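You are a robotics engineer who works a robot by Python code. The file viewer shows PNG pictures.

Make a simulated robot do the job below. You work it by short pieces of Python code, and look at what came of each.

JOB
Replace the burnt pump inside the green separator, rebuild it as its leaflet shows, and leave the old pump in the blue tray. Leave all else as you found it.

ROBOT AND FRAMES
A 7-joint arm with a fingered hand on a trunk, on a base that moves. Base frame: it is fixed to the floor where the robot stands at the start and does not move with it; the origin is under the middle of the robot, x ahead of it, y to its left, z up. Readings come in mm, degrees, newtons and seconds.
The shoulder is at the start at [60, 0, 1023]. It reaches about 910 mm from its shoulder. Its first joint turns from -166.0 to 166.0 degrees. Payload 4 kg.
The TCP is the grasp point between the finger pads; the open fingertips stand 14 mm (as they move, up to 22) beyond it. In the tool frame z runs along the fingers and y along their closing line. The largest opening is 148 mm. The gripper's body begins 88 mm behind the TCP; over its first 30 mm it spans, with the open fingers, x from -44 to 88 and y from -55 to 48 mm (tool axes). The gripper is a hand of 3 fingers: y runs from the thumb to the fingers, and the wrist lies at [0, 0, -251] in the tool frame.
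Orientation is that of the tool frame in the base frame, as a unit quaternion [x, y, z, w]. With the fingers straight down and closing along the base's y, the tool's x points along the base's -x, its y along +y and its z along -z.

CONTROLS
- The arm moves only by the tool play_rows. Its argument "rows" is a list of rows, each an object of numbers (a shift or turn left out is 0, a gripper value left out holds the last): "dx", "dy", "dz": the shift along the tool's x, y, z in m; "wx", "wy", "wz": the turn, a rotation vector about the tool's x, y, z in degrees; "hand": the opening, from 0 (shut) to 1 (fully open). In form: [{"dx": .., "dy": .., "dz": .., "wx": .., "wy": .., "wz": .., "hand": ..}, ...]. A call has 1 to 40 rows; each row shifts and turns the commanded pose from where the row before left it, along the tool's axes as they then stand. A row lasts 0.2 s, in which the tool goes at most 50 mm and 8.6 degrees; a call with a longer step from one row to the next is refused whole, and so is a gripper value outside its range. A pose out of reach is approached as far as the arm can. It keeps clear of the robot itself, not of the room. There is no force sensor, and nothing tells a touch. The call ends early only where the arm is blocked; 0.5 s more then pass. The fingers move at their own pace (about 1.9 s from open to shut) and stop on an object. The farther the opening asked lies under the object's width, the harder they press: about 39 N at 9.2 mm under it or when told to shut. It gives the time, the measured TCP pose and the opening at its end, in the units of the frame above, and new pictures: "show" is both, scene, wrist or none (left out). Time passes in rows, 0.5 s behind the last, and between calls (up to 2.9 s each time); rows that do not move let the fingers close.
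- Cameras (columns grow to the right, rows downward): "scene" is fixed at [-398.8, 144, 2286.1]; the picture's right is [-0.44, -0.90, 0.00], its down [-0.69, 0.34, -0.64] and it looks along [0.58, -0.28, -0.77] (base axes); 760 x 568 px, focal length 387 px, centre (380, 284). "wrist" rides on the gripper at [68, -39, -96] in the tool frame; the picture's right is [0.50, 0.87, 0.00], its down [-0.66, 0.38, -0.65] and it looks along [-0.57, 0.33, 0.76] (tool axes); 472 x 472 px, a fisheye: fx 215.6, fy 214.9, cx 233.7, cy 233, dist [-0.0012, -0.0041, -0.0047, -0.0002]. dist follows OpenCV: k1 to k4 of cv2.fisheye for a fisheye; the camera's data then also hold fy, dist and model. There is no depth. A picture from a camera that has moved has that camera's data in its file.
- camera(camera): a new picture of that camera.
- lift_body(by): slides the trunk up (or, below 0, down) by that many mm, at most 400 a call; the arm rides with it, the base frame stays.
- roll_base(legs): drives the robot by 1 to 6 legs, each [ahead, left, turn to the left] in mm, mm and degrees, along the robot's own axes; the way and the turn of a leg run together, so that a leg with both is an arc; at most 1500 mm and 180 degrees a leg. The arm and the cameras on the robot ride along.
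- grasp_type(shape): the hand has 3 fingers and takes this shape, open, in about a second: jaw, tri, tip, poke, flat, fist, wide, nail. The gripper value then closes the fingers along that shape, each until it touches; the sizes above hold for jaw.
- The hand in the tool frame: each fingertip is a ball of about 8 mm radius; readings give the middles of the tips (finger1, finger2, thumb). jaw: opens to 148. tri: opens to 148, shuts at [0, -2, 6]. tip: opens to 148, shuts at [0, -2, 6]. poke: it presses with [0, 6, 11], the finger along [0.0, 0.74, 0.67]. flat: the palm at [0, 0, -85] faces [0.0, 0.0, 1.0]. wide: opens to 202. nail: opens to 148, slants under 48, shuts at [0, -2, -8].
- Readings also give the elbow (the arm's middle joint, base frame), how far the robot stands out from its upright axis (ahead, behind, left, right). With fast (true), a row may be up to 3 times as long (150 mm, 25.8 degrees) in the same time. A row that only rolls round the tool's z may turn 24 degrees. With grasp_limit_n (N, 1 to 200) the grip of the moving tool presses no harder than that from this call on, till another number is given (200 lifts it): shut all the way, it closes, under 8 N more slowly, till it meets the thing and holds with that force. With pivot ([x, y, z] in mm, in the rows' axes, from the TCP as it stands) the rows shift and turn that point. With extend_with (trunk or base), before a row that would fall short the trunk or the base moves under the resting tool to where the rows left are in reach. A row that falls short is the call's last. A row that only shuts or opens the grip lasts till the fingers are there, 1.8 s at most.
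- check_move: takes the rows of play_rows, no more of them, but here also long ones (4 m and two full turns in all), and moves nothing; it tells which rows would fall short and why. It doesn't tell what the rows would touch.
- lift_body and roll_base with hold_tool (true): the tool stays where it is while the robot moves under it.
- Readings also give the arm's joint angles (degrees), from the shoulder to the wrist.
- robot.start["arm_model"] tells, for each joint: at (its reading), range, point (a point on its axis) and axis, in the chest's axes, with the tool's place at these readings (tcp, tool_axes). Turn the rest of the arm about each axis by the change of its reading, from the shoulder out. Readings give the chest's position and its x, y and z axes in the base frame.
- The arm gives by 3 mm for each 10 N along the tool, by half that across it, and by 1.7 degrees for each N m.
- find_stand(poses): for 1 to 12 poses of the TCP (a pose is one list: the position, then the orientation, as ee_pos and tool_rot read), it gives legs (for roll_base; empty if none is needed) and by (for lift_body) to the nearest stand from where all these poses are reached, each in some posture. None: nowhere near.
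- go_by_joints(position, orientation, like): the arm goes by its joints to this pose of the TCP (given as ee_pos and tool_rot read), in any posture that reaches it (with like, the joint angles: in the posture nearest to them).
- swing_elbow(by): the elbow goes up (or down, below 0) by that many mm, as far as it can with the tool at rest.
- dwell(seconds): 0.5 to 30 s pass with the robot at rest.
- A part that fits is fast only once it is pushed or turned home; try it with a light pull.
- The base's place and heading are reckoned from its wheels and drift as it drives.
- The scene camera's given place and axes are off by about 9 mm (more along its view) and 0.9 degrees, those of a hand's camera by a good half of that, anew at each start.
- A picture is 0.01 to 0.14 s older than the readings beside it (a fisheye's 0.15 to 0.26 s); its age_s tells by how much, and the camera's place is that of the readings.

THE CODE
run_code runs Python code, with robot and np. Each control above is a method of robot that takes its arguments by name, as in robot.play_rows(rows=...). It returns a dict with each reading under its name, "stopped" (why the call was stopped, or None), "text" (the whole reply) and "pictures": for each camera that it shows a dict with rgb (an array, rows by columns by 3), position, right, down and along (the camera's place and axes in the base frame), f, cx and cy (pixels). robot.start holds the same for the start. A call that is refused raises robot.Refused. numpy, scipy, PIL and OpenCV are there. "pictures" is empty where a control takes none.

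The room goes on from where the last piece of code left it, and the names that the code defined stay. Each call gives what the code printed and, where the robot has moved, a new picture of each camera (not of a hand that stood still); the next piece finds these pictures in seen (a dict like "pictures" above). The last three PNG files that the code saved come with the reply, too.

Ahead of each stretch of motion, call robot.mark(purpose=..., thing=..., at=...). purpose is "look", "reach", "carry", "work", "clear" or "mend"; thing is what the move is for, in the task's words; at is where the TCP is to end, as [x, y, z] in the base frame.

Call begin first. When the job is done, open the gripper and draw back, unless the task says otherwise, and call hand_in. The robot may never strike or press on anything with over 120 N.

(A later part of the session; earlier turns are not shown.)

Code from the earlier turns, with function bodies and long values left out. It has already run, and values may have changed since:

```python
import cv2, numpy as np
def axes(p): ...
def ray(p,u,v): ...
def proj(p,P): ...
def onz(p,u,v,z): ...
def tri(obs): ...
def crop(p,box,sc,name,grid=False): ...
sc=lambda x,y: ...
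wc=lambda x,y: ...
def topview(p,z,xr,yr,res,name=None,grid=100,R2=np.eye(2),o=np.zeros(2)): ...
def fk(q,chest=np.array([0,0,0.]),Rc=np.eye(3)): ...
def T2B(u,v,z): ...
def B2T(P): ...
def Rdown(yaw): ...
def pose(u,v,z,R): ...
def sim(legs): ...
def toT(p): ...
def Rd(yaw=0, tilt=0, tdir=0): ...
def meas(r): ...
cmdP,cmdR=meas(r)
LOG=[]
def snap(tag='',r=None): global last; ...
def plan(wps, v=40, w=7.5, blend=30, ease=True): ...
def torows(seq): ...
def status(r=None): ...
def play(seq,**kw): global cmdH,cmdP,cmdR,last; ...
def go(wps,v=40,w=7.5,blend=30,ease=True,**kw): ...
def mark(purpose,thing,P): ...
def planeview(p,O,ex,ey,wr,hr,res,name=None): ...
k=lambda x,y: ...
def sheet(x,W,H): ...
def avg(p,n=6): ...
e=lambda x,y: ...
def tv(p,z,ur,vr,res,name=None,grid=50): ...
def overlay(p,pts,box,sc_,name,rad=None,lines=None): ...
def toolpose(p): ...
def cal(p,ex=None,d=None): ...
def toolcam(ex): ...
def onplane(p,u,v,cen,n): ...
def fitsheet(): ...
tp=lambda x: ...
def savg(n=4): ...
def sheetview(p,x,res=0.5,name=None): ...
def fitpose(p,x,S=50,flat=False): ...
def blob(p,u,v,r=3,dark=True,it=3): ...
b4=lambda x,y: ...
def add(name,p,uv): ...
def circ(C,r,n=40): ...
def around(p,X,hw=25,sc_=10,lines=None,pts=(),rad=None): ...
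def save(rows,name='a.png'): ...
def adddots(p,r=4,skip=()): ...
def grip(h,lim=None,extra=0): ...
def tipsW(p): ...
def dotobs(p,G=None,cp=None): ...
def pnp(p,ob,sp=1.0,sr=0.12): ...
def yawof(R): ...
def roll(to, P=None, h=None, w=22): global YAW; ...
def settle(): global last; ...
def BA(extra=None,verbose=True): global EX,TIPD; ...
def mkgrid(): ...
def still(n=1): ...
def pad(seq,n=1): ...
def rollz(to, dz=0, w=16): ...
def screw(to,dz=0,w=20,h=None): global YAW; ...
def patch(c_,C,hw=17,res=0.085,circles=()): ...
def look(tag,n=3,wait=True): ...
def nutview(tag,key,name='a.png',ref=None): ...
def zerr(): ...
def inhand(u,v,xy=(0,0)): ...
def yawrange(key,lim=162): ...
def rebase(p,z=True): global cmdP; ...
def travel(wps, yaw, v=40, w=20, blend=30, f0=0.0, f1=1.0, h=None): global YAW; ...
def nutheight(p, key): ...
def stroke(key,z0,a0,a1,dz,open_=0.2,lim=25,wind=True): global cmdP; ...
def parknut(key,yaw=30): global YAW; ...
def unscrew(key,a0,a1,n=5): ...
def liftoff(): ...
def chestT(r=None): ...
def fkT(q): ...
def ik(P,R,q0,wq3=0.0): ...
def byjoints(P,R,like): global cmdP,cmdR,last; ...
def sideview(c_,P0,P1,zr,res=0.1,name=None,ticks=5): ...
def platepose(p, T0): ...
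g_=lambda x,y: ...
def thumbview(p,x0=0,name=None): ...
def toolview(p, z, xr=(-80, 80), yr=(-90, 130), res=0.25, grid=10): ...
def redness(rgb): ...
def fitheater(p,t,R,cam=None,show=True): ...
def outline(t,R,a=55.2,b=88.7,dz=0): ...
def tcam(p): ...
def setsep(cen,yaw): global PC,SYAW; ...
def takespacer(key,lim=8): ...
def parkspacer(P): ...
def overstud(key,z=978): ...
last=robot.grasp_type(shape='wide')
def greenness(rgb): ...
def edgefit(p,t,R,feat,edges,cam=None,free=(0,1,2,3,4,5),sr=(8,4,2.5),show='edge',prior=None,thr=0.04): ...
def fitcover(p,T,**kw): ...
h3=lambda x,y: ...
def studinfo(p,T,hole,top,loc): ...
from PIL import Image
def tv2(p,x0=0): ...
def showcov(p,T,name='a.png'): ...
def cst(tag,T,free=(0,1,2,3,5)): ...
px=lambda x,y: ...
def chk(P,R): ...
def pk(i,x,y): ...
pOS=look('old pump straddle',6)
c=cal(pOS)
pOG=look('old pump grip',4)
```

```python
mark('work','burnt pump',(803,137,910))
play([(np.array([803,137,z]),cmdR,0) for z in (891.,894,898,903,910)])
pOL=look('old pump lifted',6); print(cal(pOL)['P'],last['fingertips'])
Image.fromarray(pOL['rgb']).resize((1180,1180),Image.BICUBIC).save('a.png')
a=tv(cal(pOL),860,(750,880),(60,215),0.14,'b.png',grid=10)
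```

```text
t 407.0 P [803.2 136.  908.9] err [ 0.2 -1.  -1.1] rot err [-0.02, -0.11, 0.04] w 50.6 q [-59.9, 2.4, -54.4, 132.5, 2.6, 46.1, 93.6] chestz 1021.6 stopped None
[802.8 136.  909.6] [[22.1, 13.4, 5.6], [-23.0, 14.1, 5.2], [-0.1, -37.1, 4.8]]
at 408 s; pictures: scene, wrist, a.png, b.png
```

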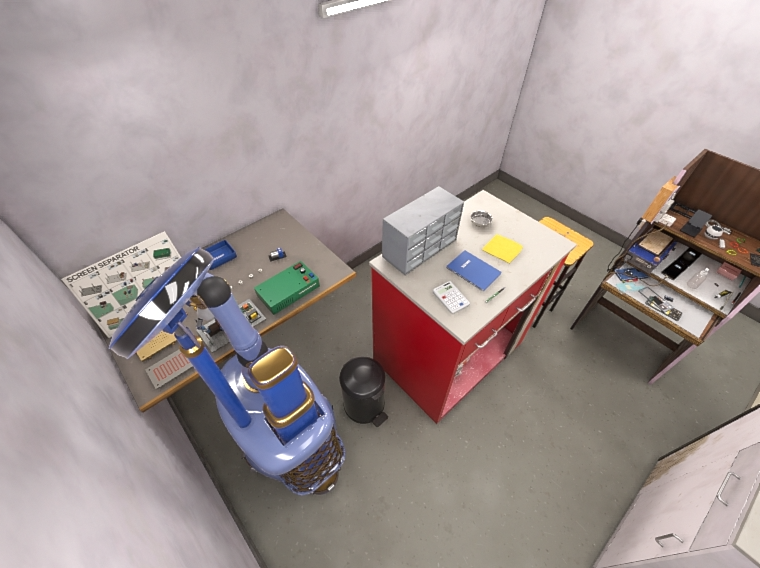

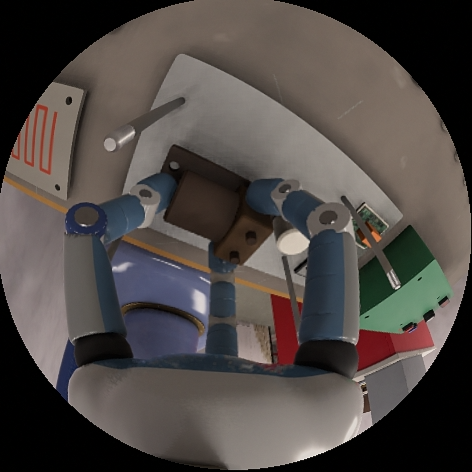

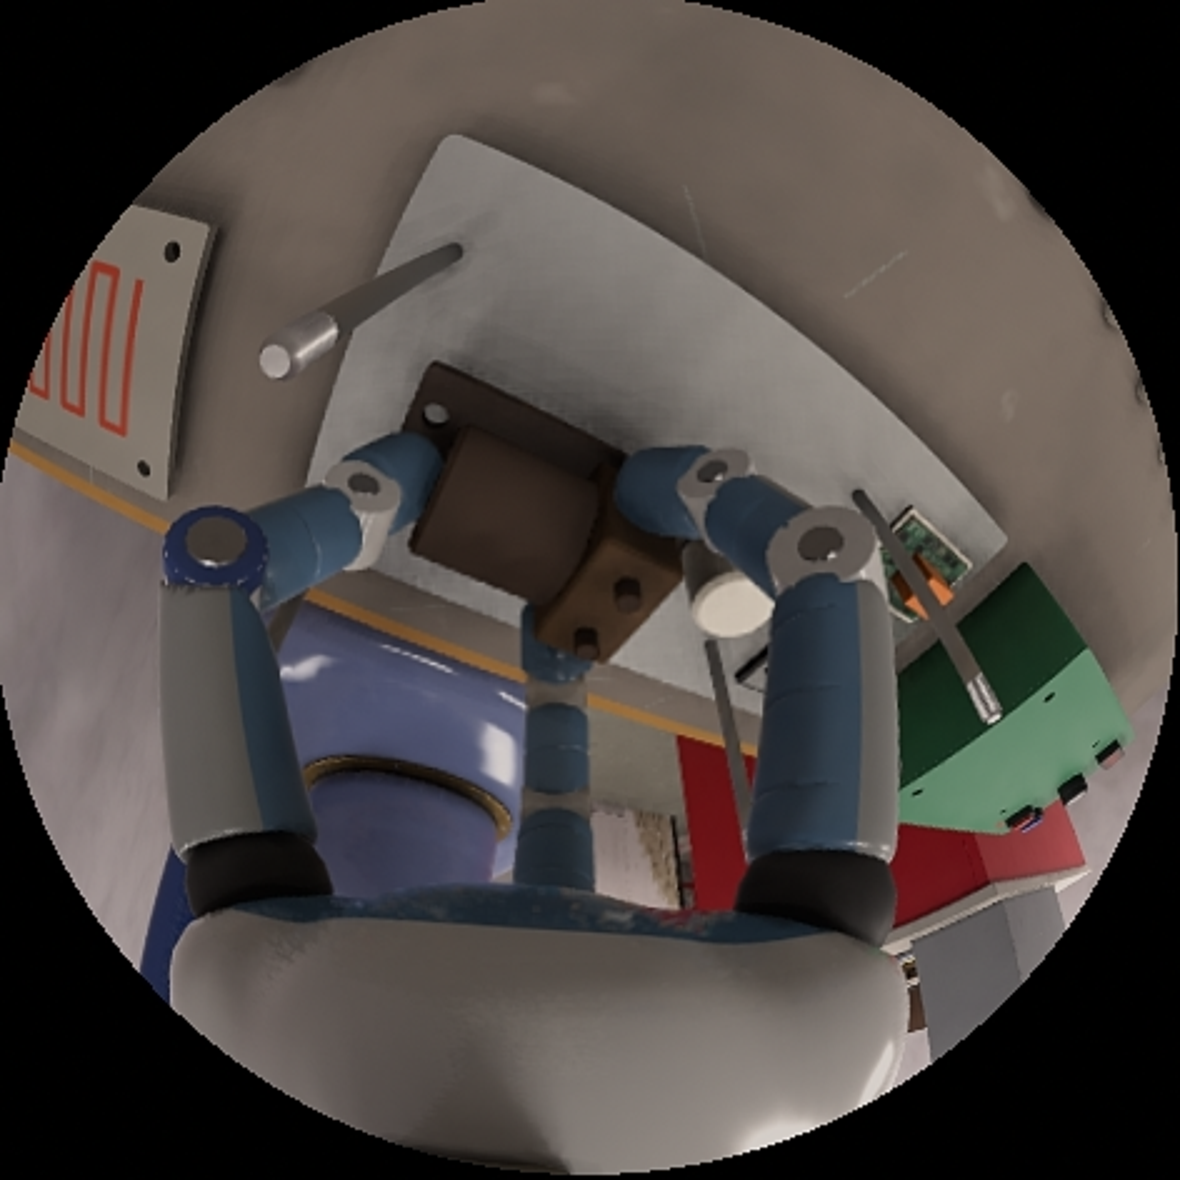

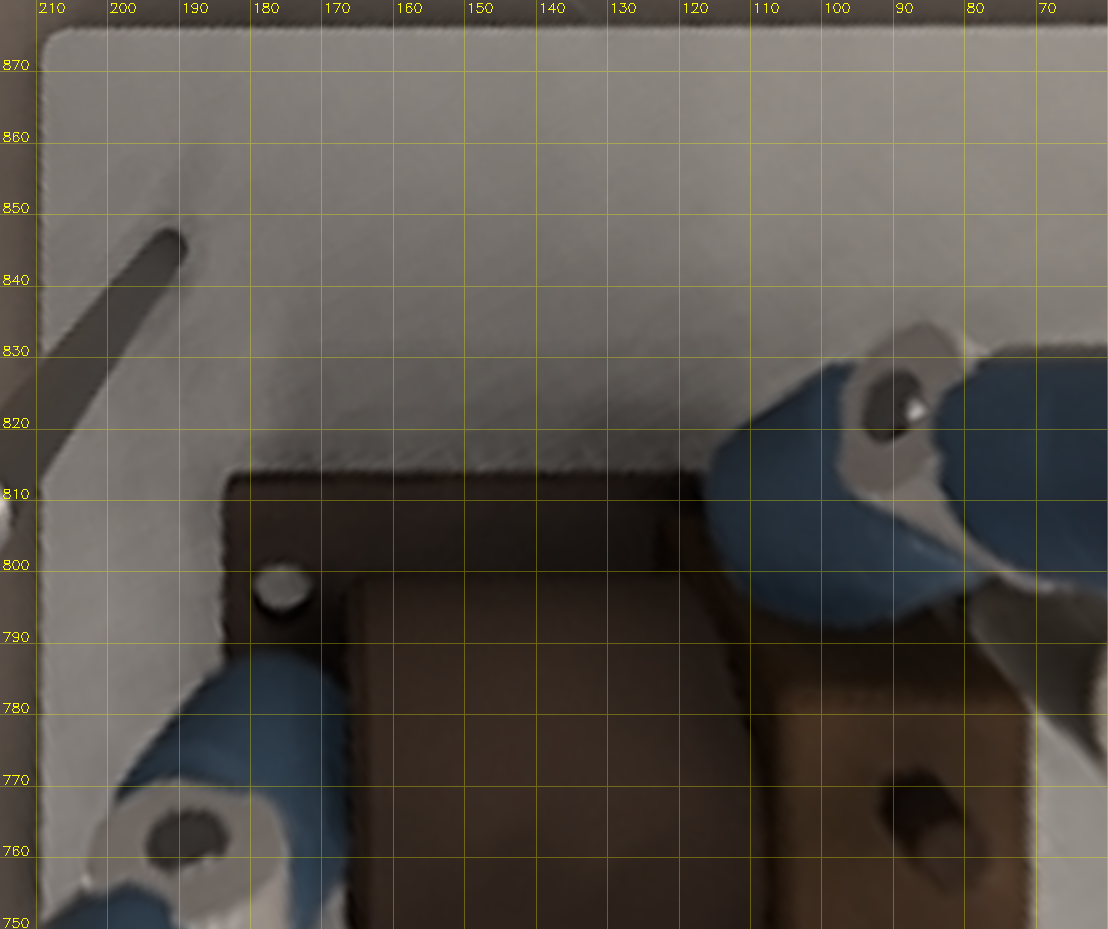

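```python
RTR=Rd(-193,25,-13)
seq=plan([((803,137,1010),),((900,90,1010),Rd(-183,5,-13)),((1230,-68,945),RTR),((1230,-68,925),)],v=42,blend=35)
print(len(seq),robot.check_move(rows=torows(seq))['text'])
mark('carry','burnt pump',(1230,-68,890))
play(seq)
pTR=look('over tray',4); c=cal(pTR); print(c['P'],last['fingertips'])
Image.fromarray(pTR['rgb']).resize((1180,1180),Image.BICUBIC).save('a.png')
a=tv(c,885.5,(1140,1320),(-180,40),0.25,'b.png',grid=20)
```

```text
16 every row is in reach
fingertips at the last pose, as now bent (base frame): [[1225.0, 256.0, 930.0], [1185.0, 253.0, 911.0], [1203.0, 305.0, 920.0]]
t 411.3 P [1231.6  -67.8  926.1] err [1.6 0.2 1.1] rot err [-0.16, -0.15, -0.03] w 49.2 q [3.2, 67.2, -41.1, 30.2, 41.8, 64.4, 79.2] chestz 1021.8 stopped None
[1231.2  -67.8  925.4] [[21.6, 13.7, 4.0], [-23.0, 14.1, 5.2], [0.9, -34.9, 5.1]]
at 412 s; pictures: scene, wrist, a.png, b.png
```

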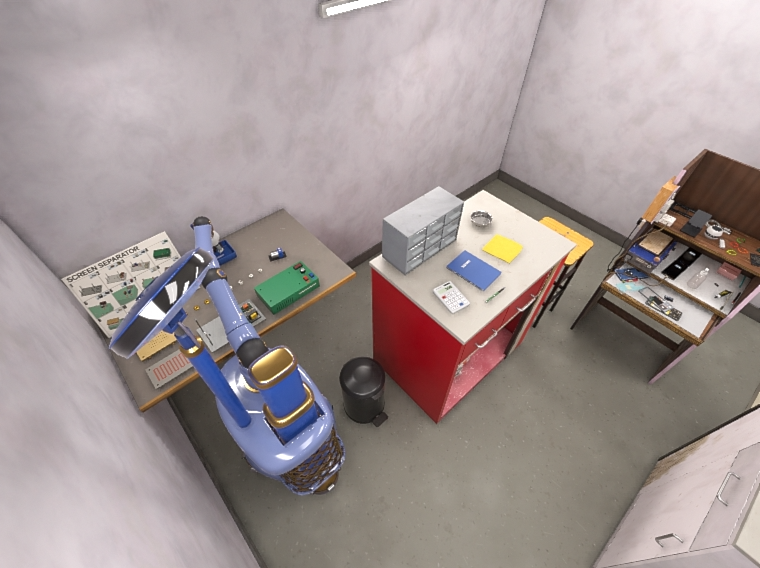

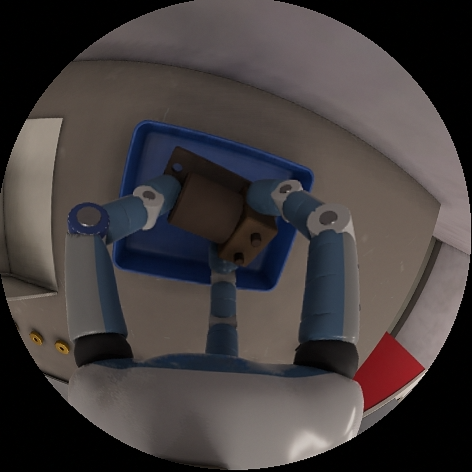

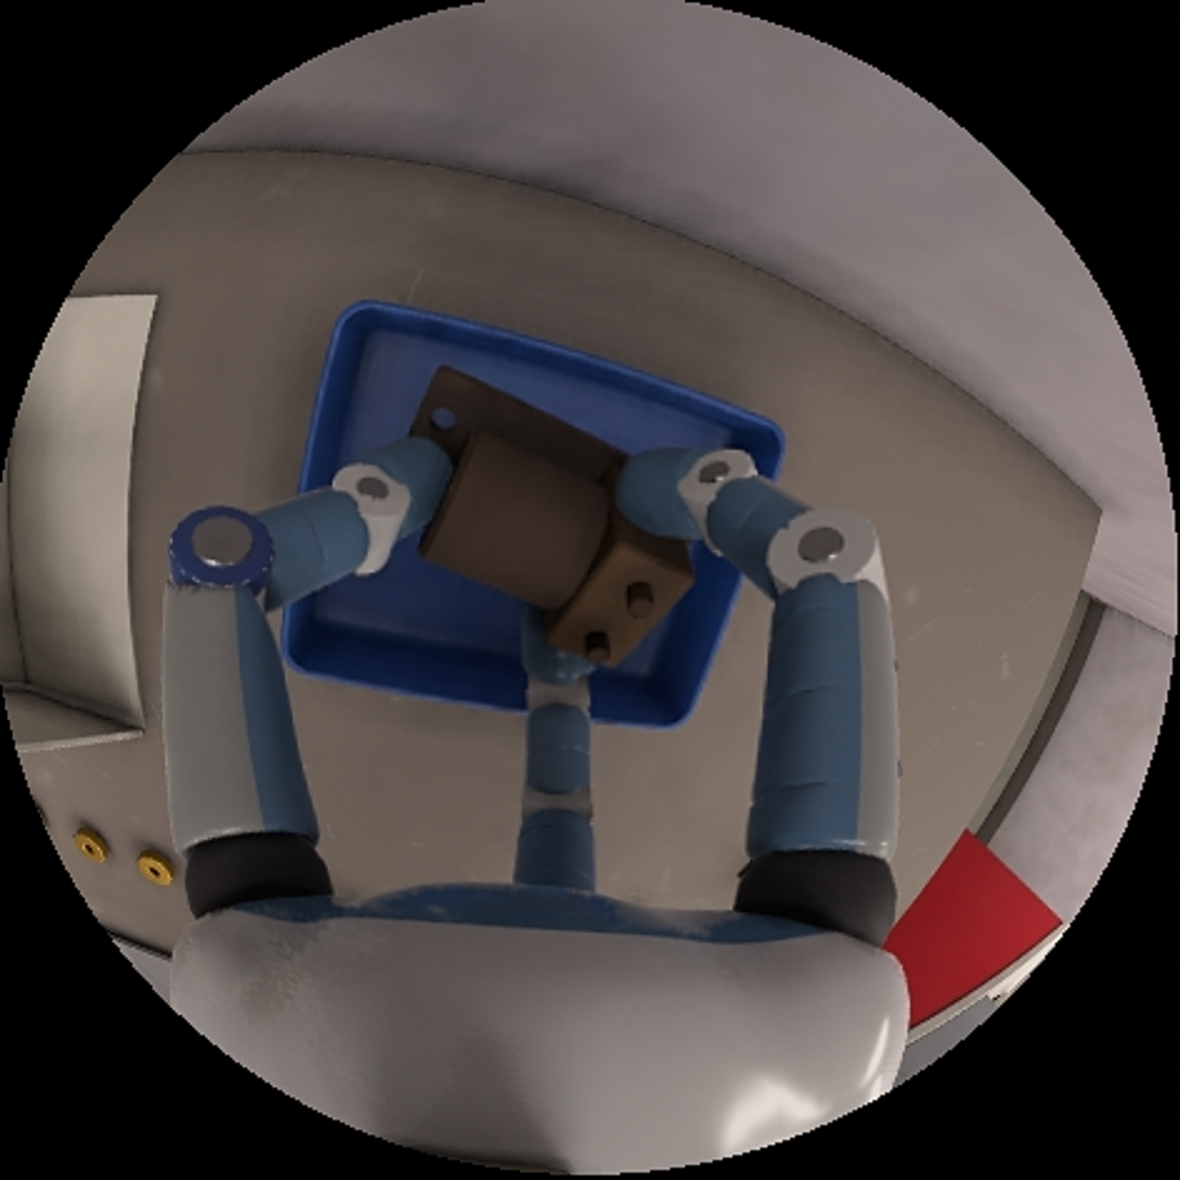

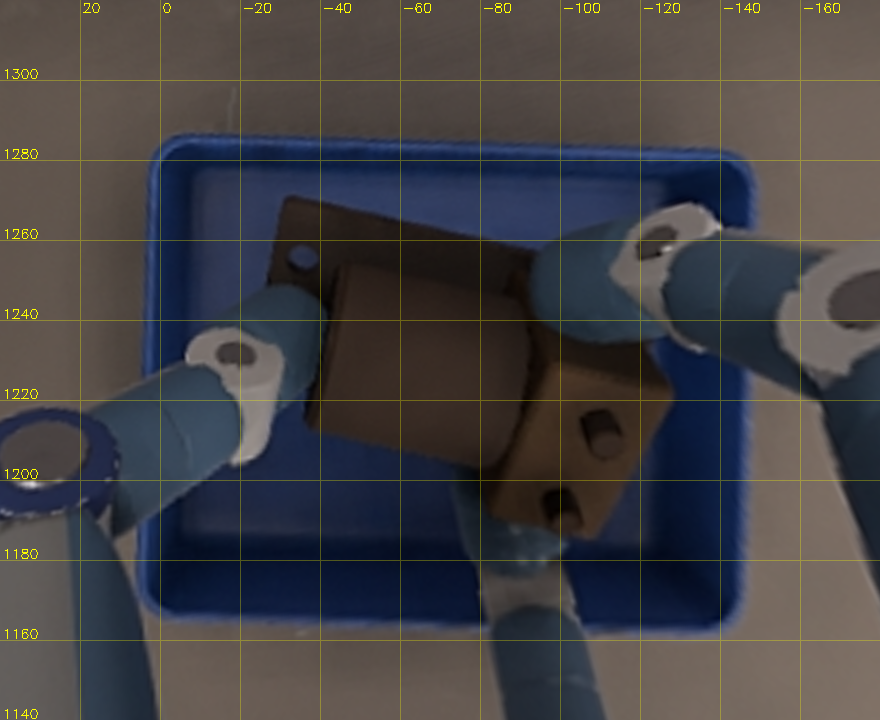

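```python
R2=Rd(-177,21.5,-5)
seq=plan([((1227,-72,895),R2)],v=12)+[(np.array([1227,-72,z]),R2,0) for z in (890.,886.5)]
print(robot.check_move(rows=torows(seq))['text'])
play(seq)
mark('clear','burnt pump',(1195,-72,960))
grip(0.33)
pTR2=look('pump in tray',2); c=cal(pTR2); print(c['P'],last['fingertips'])
Image.fromarray(pTR2['rgb']).resize((1180,1180),Image.BICUBIC).save('a.png')
```

```text
every row is in reach
fingertips at the last pose, as now bent (base frame): [[1227.0, 257.0, 890.0], [1187.0, 243.0, 874.0], [1192.0, 297.0, 880.0]]
t 413.3 P [1228.5  -72.6  888.4] err [ 1.5 -0.6  1.9] rot err [0.05, -0.07, 0.06] w 48.9 q [9.2, 74.0, -37.2, 18.6, 41.6, 70.2, 65.6] chestz 1020.9 stopped None
t 414.6 P [1227.8  -71.6  886.4] err [ 0.8  0.4 -0.1] rot err [-0.08, -0.06, 0.15] w 69.0 q [9.1, 74.0, -37.2, 18.6, 41.5, 70.2, 65.7] chestz 1020.8 stopped None
tips [[37.0, 22.3, 4.5], [-35.1, 21.1, 6.3], [-0.4, -41.9, 5.8]] r [43.2 41.  41.9] mid [0.5 0.5 5.5]
[1227.4  -71.4  886.5] [[35.8, 21.0, 5.5], [-36.1, 20.4, 6.1], [-0.4, -41.9, 5.8]]
at 415 s; pictures: scene, wrist, a.png
```

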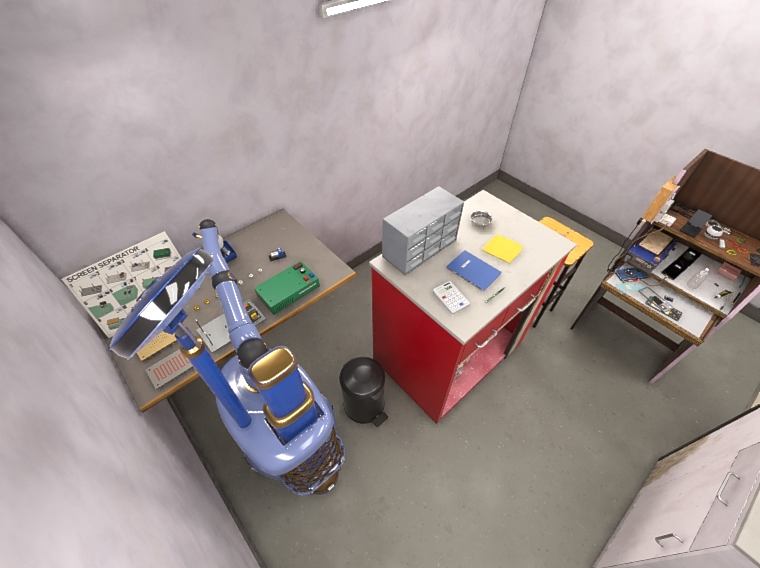

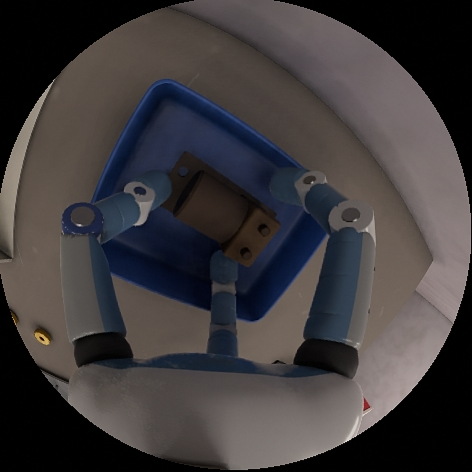

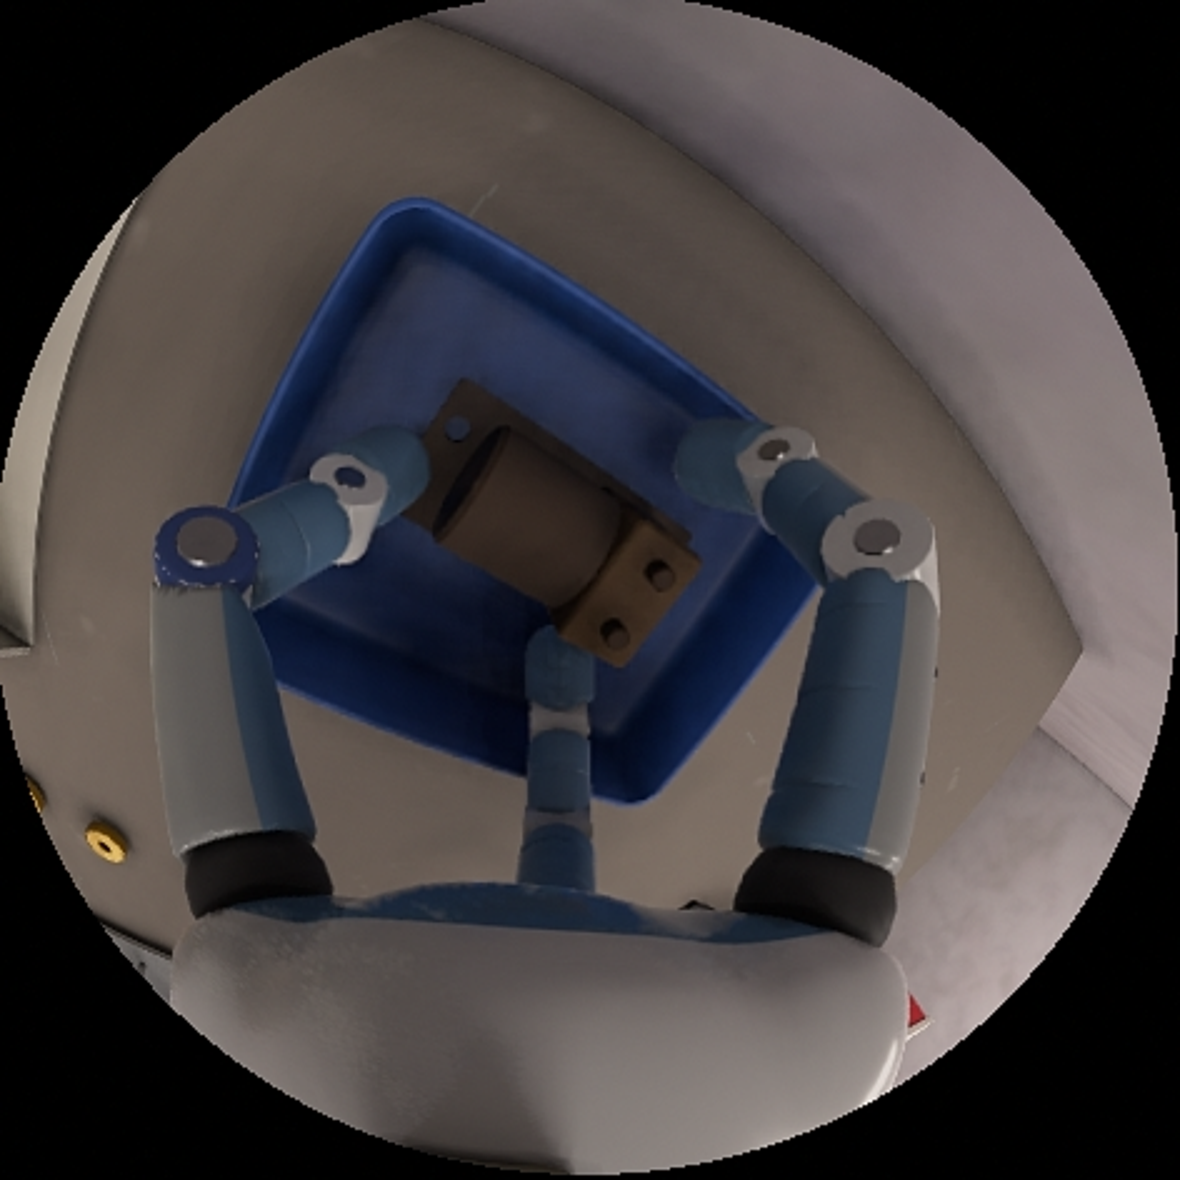

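```python
S5=toT(savg(8))
a=tv(S5,853,(970,1130),(-380,-210),0.2,'a.png',grid=20)
c=cal([q for q in LOG if q['tag']=='cover high'][0]); b=tv(c,853,(970,1130),(-400,-210),0.2,'b.png',grid=20)
c=cal(LOG[63]); b=tv(c,853,(970,1130),(-400,-210),0.2,'c.png',grid=20)
```

```text
at 415 s; pictures: a.png, b.png, c.png
```

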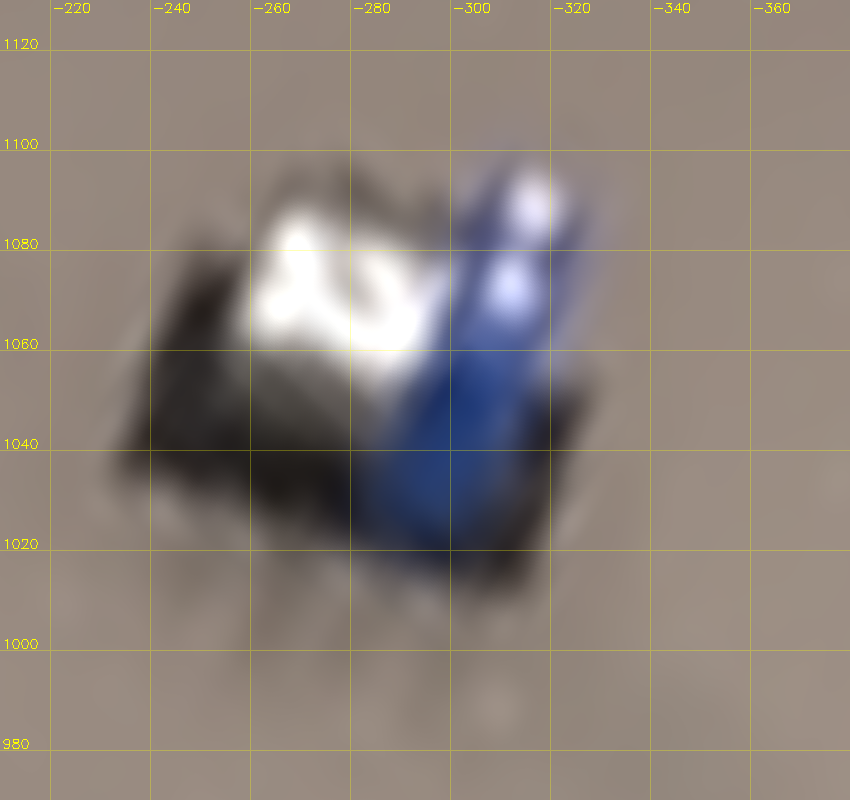

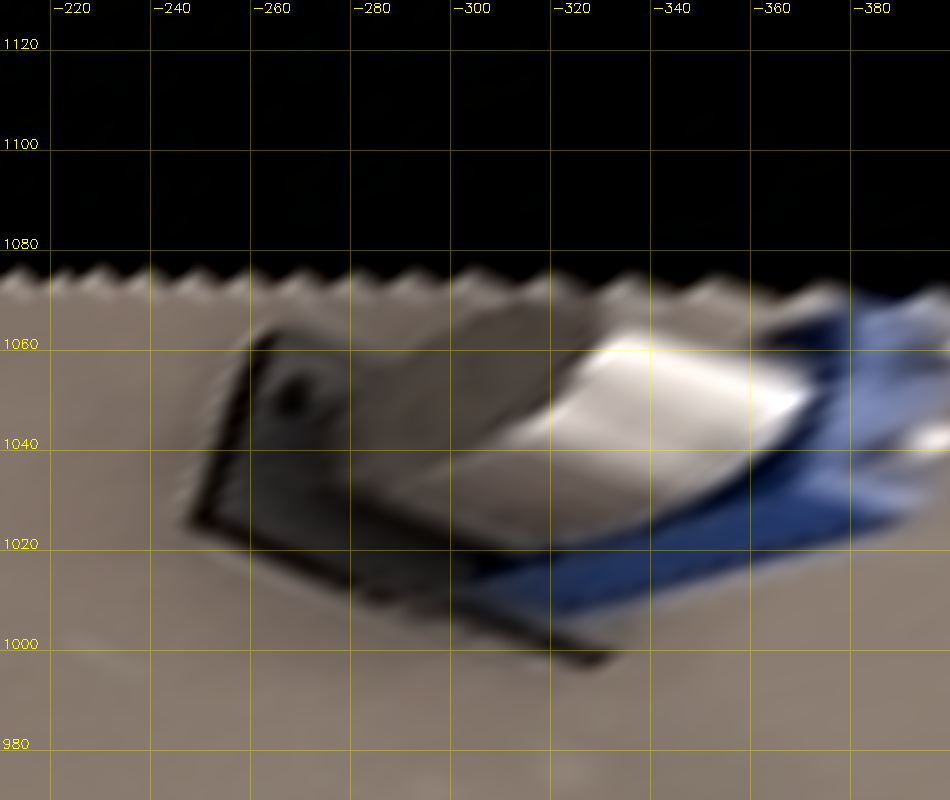

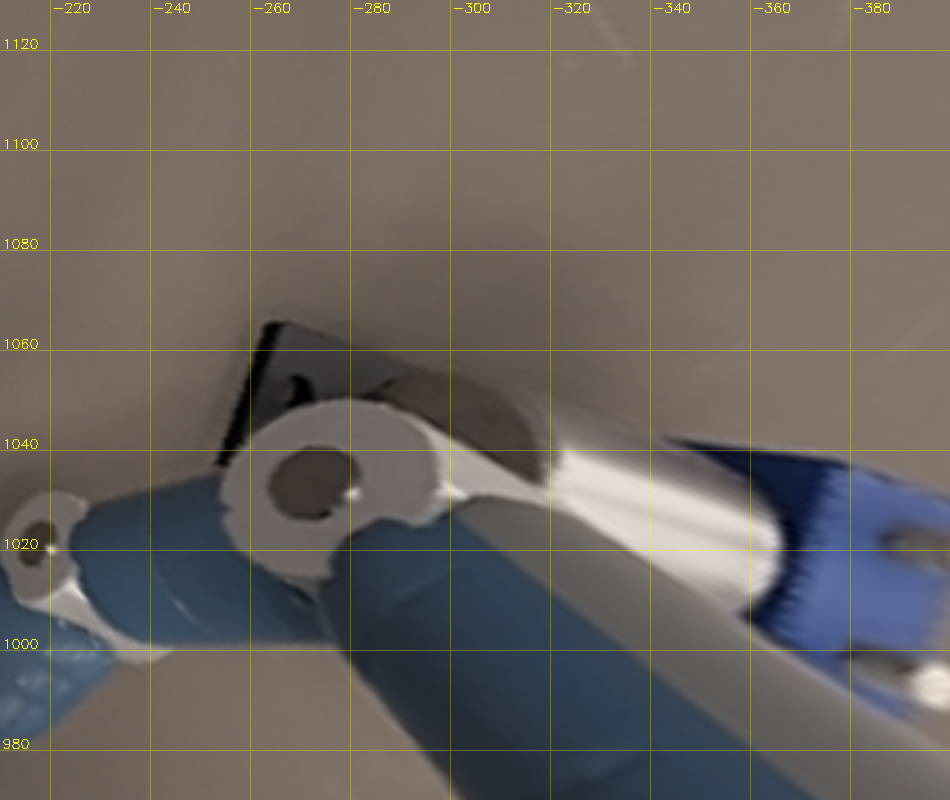

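```python
RNP=Rd(-199,5,-37)
for z,t in ((878,3),(878,5),(920,5),(930,7)): print(z,t,chk((1029.4,-304,z),Rd(-199,t,-37))[:70])
seq=plan([((1225,-72,915),Rd(-177,24,-5),0.35),((1190,-95,960),Rd(-181,24,-12)),((1060,-270,950),Rd(-197,11,-34),0.44),((1028,-303,925),Rd(-199,7,-37),0.45)],v=40,blend=30)
print(len(seq),robot.check_move(rows=torows(seq))['text'])
```

```text
878 3 every row is in reach
fingertips at the last pose, as now bent (base f
878 5 every row is in reach
fingertips at the last pose, as now bent (base f
920 5 every row is in reach
fingertips at the last pose, as now bent (base f
930 7 every row is in reach
fingertips at the last pose, as now bent (base f
11 every row is in reach
fingertips at the last pose, as now bent (base frame): [[1108.0, -36.0, 924.0], [1036.0, -32.0, 916.0], [1075.0, 29.0, 918.0]]
at 415 s; pictures: scene, wrist
```

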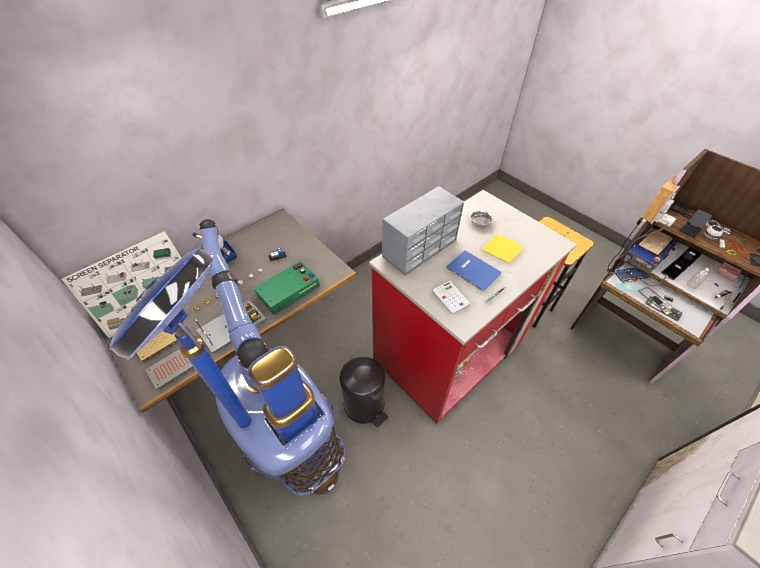

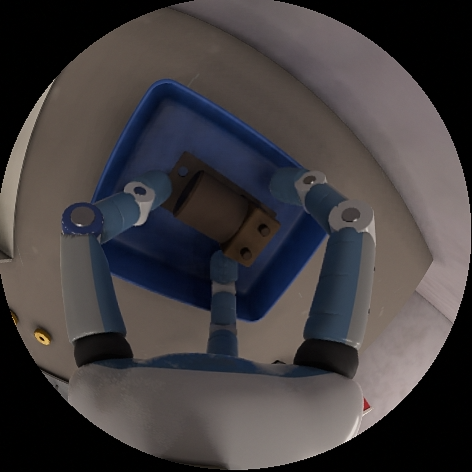

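```python
mark('reach','new pump',(1029,-304,878))
seq=plan([((1225,-72,920),Rd(-177,24,-5),0.33),((1190,-95,962),Rd(-181,24,-12)),((1060,-270,950),Rd(-197,11,-34),0.44),((1028,-303,920),Rd(-199,6,-37),0.45)],v=38,blend=20)
play(seq)
pNA=look('new pump above',5); c=cal(pNA); print(c['P'],last['fingertips'])
Image.fromarray(pNA['rgb']).resize((1180,1180),Image.BICUBIC).save('c.png')
a=tv(c,853.5,(985,1080),(-360,-235),0.12,'a.png',grid=10)
a=tv(c,888.6,(985,1080),(-360,-235),0.12,'b.png',grid=10)
```

```text
t 417.9 P [1027.4 -300.7  918.9] err [-0.6  2.3 -1.1] rot err [0.07, 0.01, 0.09] w 88.9 q [26.2, 64.9, -42.7, 33.3, 39.0, 83.5, 60.8] chestz 1023.9 stopped None
[1027.7 -301.   919.9] [[45.2, 27.6, 6.6], [-46.0, 25.6, 5.9], [-0.4, -53.1, 6.0]]
at 418 s; pictures: scene, wrist, c.png, a.png, b.png
```

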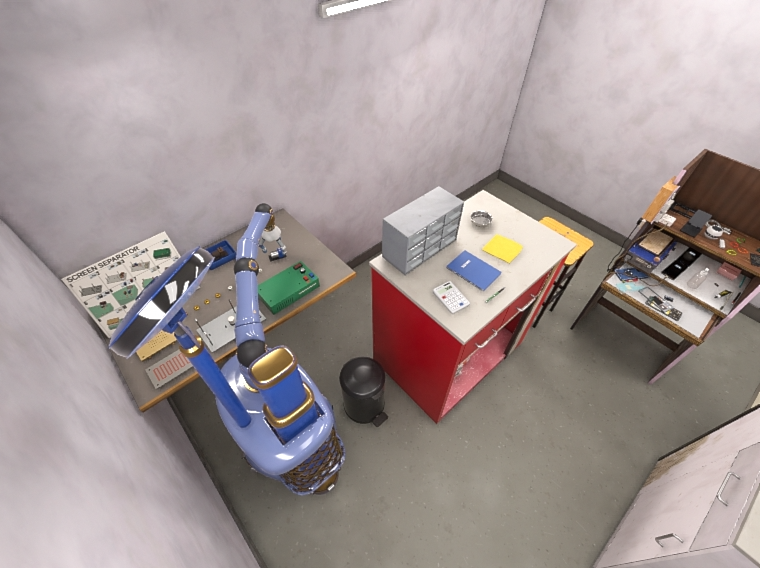

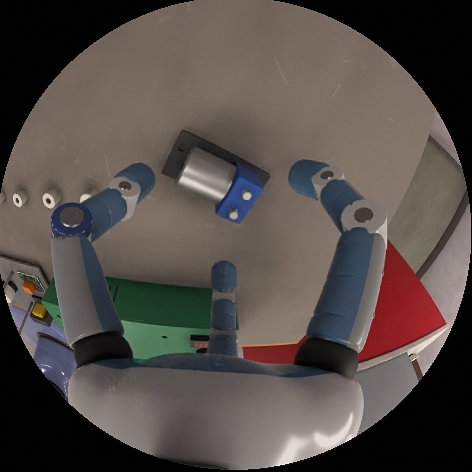

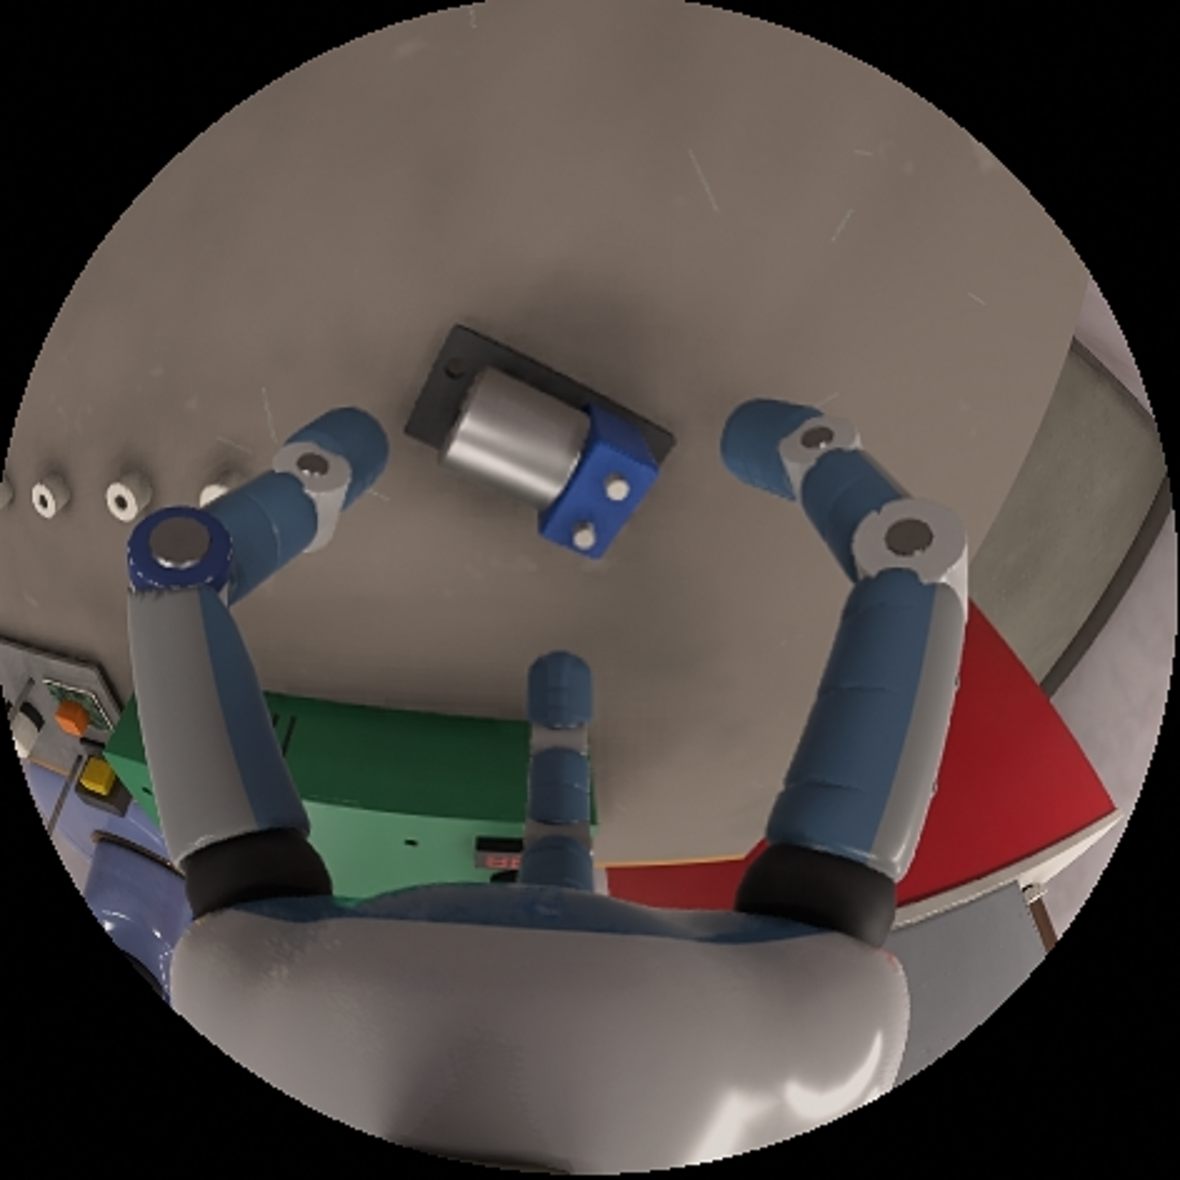

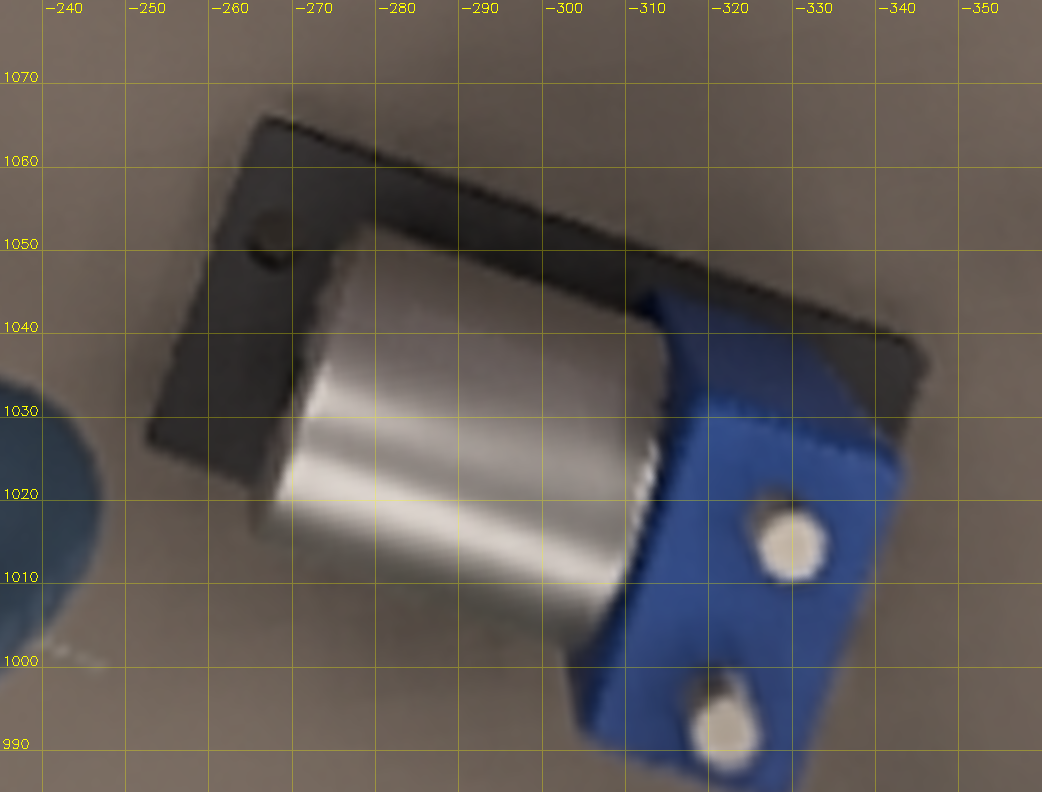

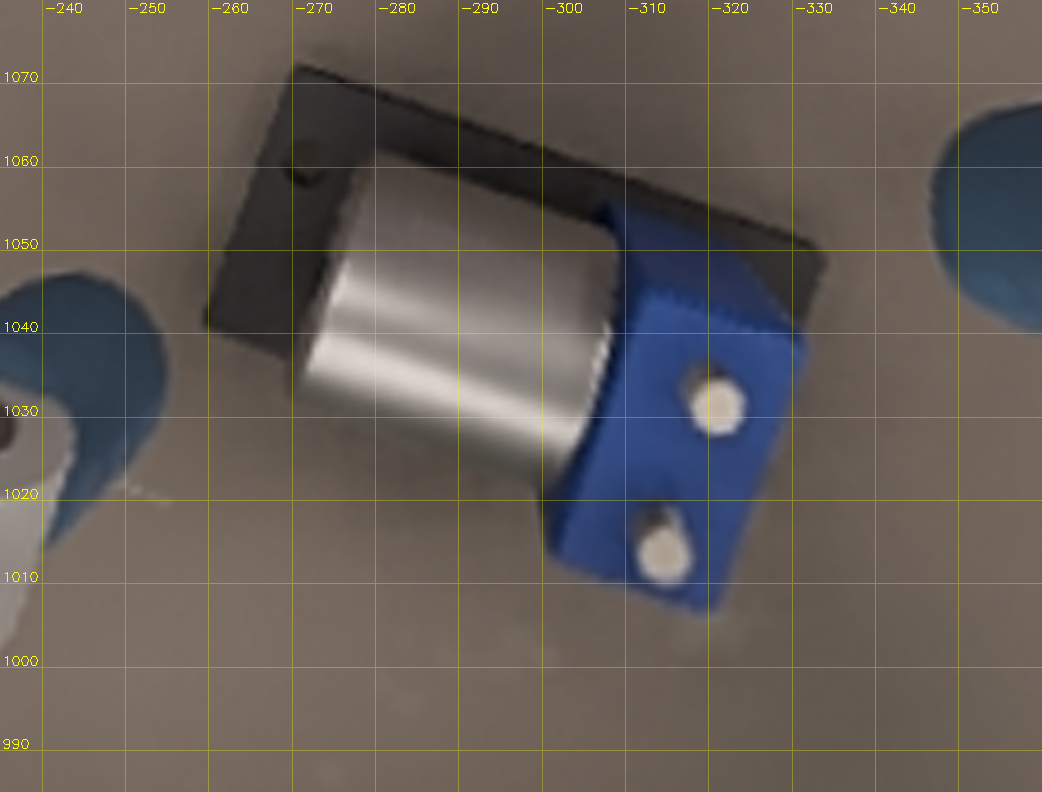

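```python
RNP=Rd(-199.4,3.5,-37)
seq=plan([((1030.2,-306.8,878.5),RNP,0.43)],v=16)
print(robot.check_move(rows=torows(seq))['text'][:60])
play(seq)
pNS=look('new pump straddle',6); c=cal(pNS); print(c['P'],last['fingertips'])
Image.fromarray(pNS['rgb']).resize((1180,1180),Image.BICUBIC).save('c.png')
a=tv(c,853.5,(985,1080),(-360,-235),0.12,'a.png',grid=10)
a=tv(c,888.6,(985,1080),(-360,-235),0.12,'b.png',grid=10)
```

```text
every row is in reach
fingertips at the last pose, as now be
t 419.6 P [1031.8 -305.2  877.3] err [ 1.6  1.6 -1.2] rot err [-0.18, -0.2, 0.49] w 87.6 q [30.7, 73.1, -41.1, 21.3, 39.4, 86.9, 64.5] chestz 1023.9 stopped None
[1032.2 -306.4  877.2] [[45.4, 26.6, 6.5], [-45.0, 25.2, 5.6], [-0.1, -52.3, 6.2]]
at 420 s; pictures: scene, wrist, c.png, a.png, b.png
```

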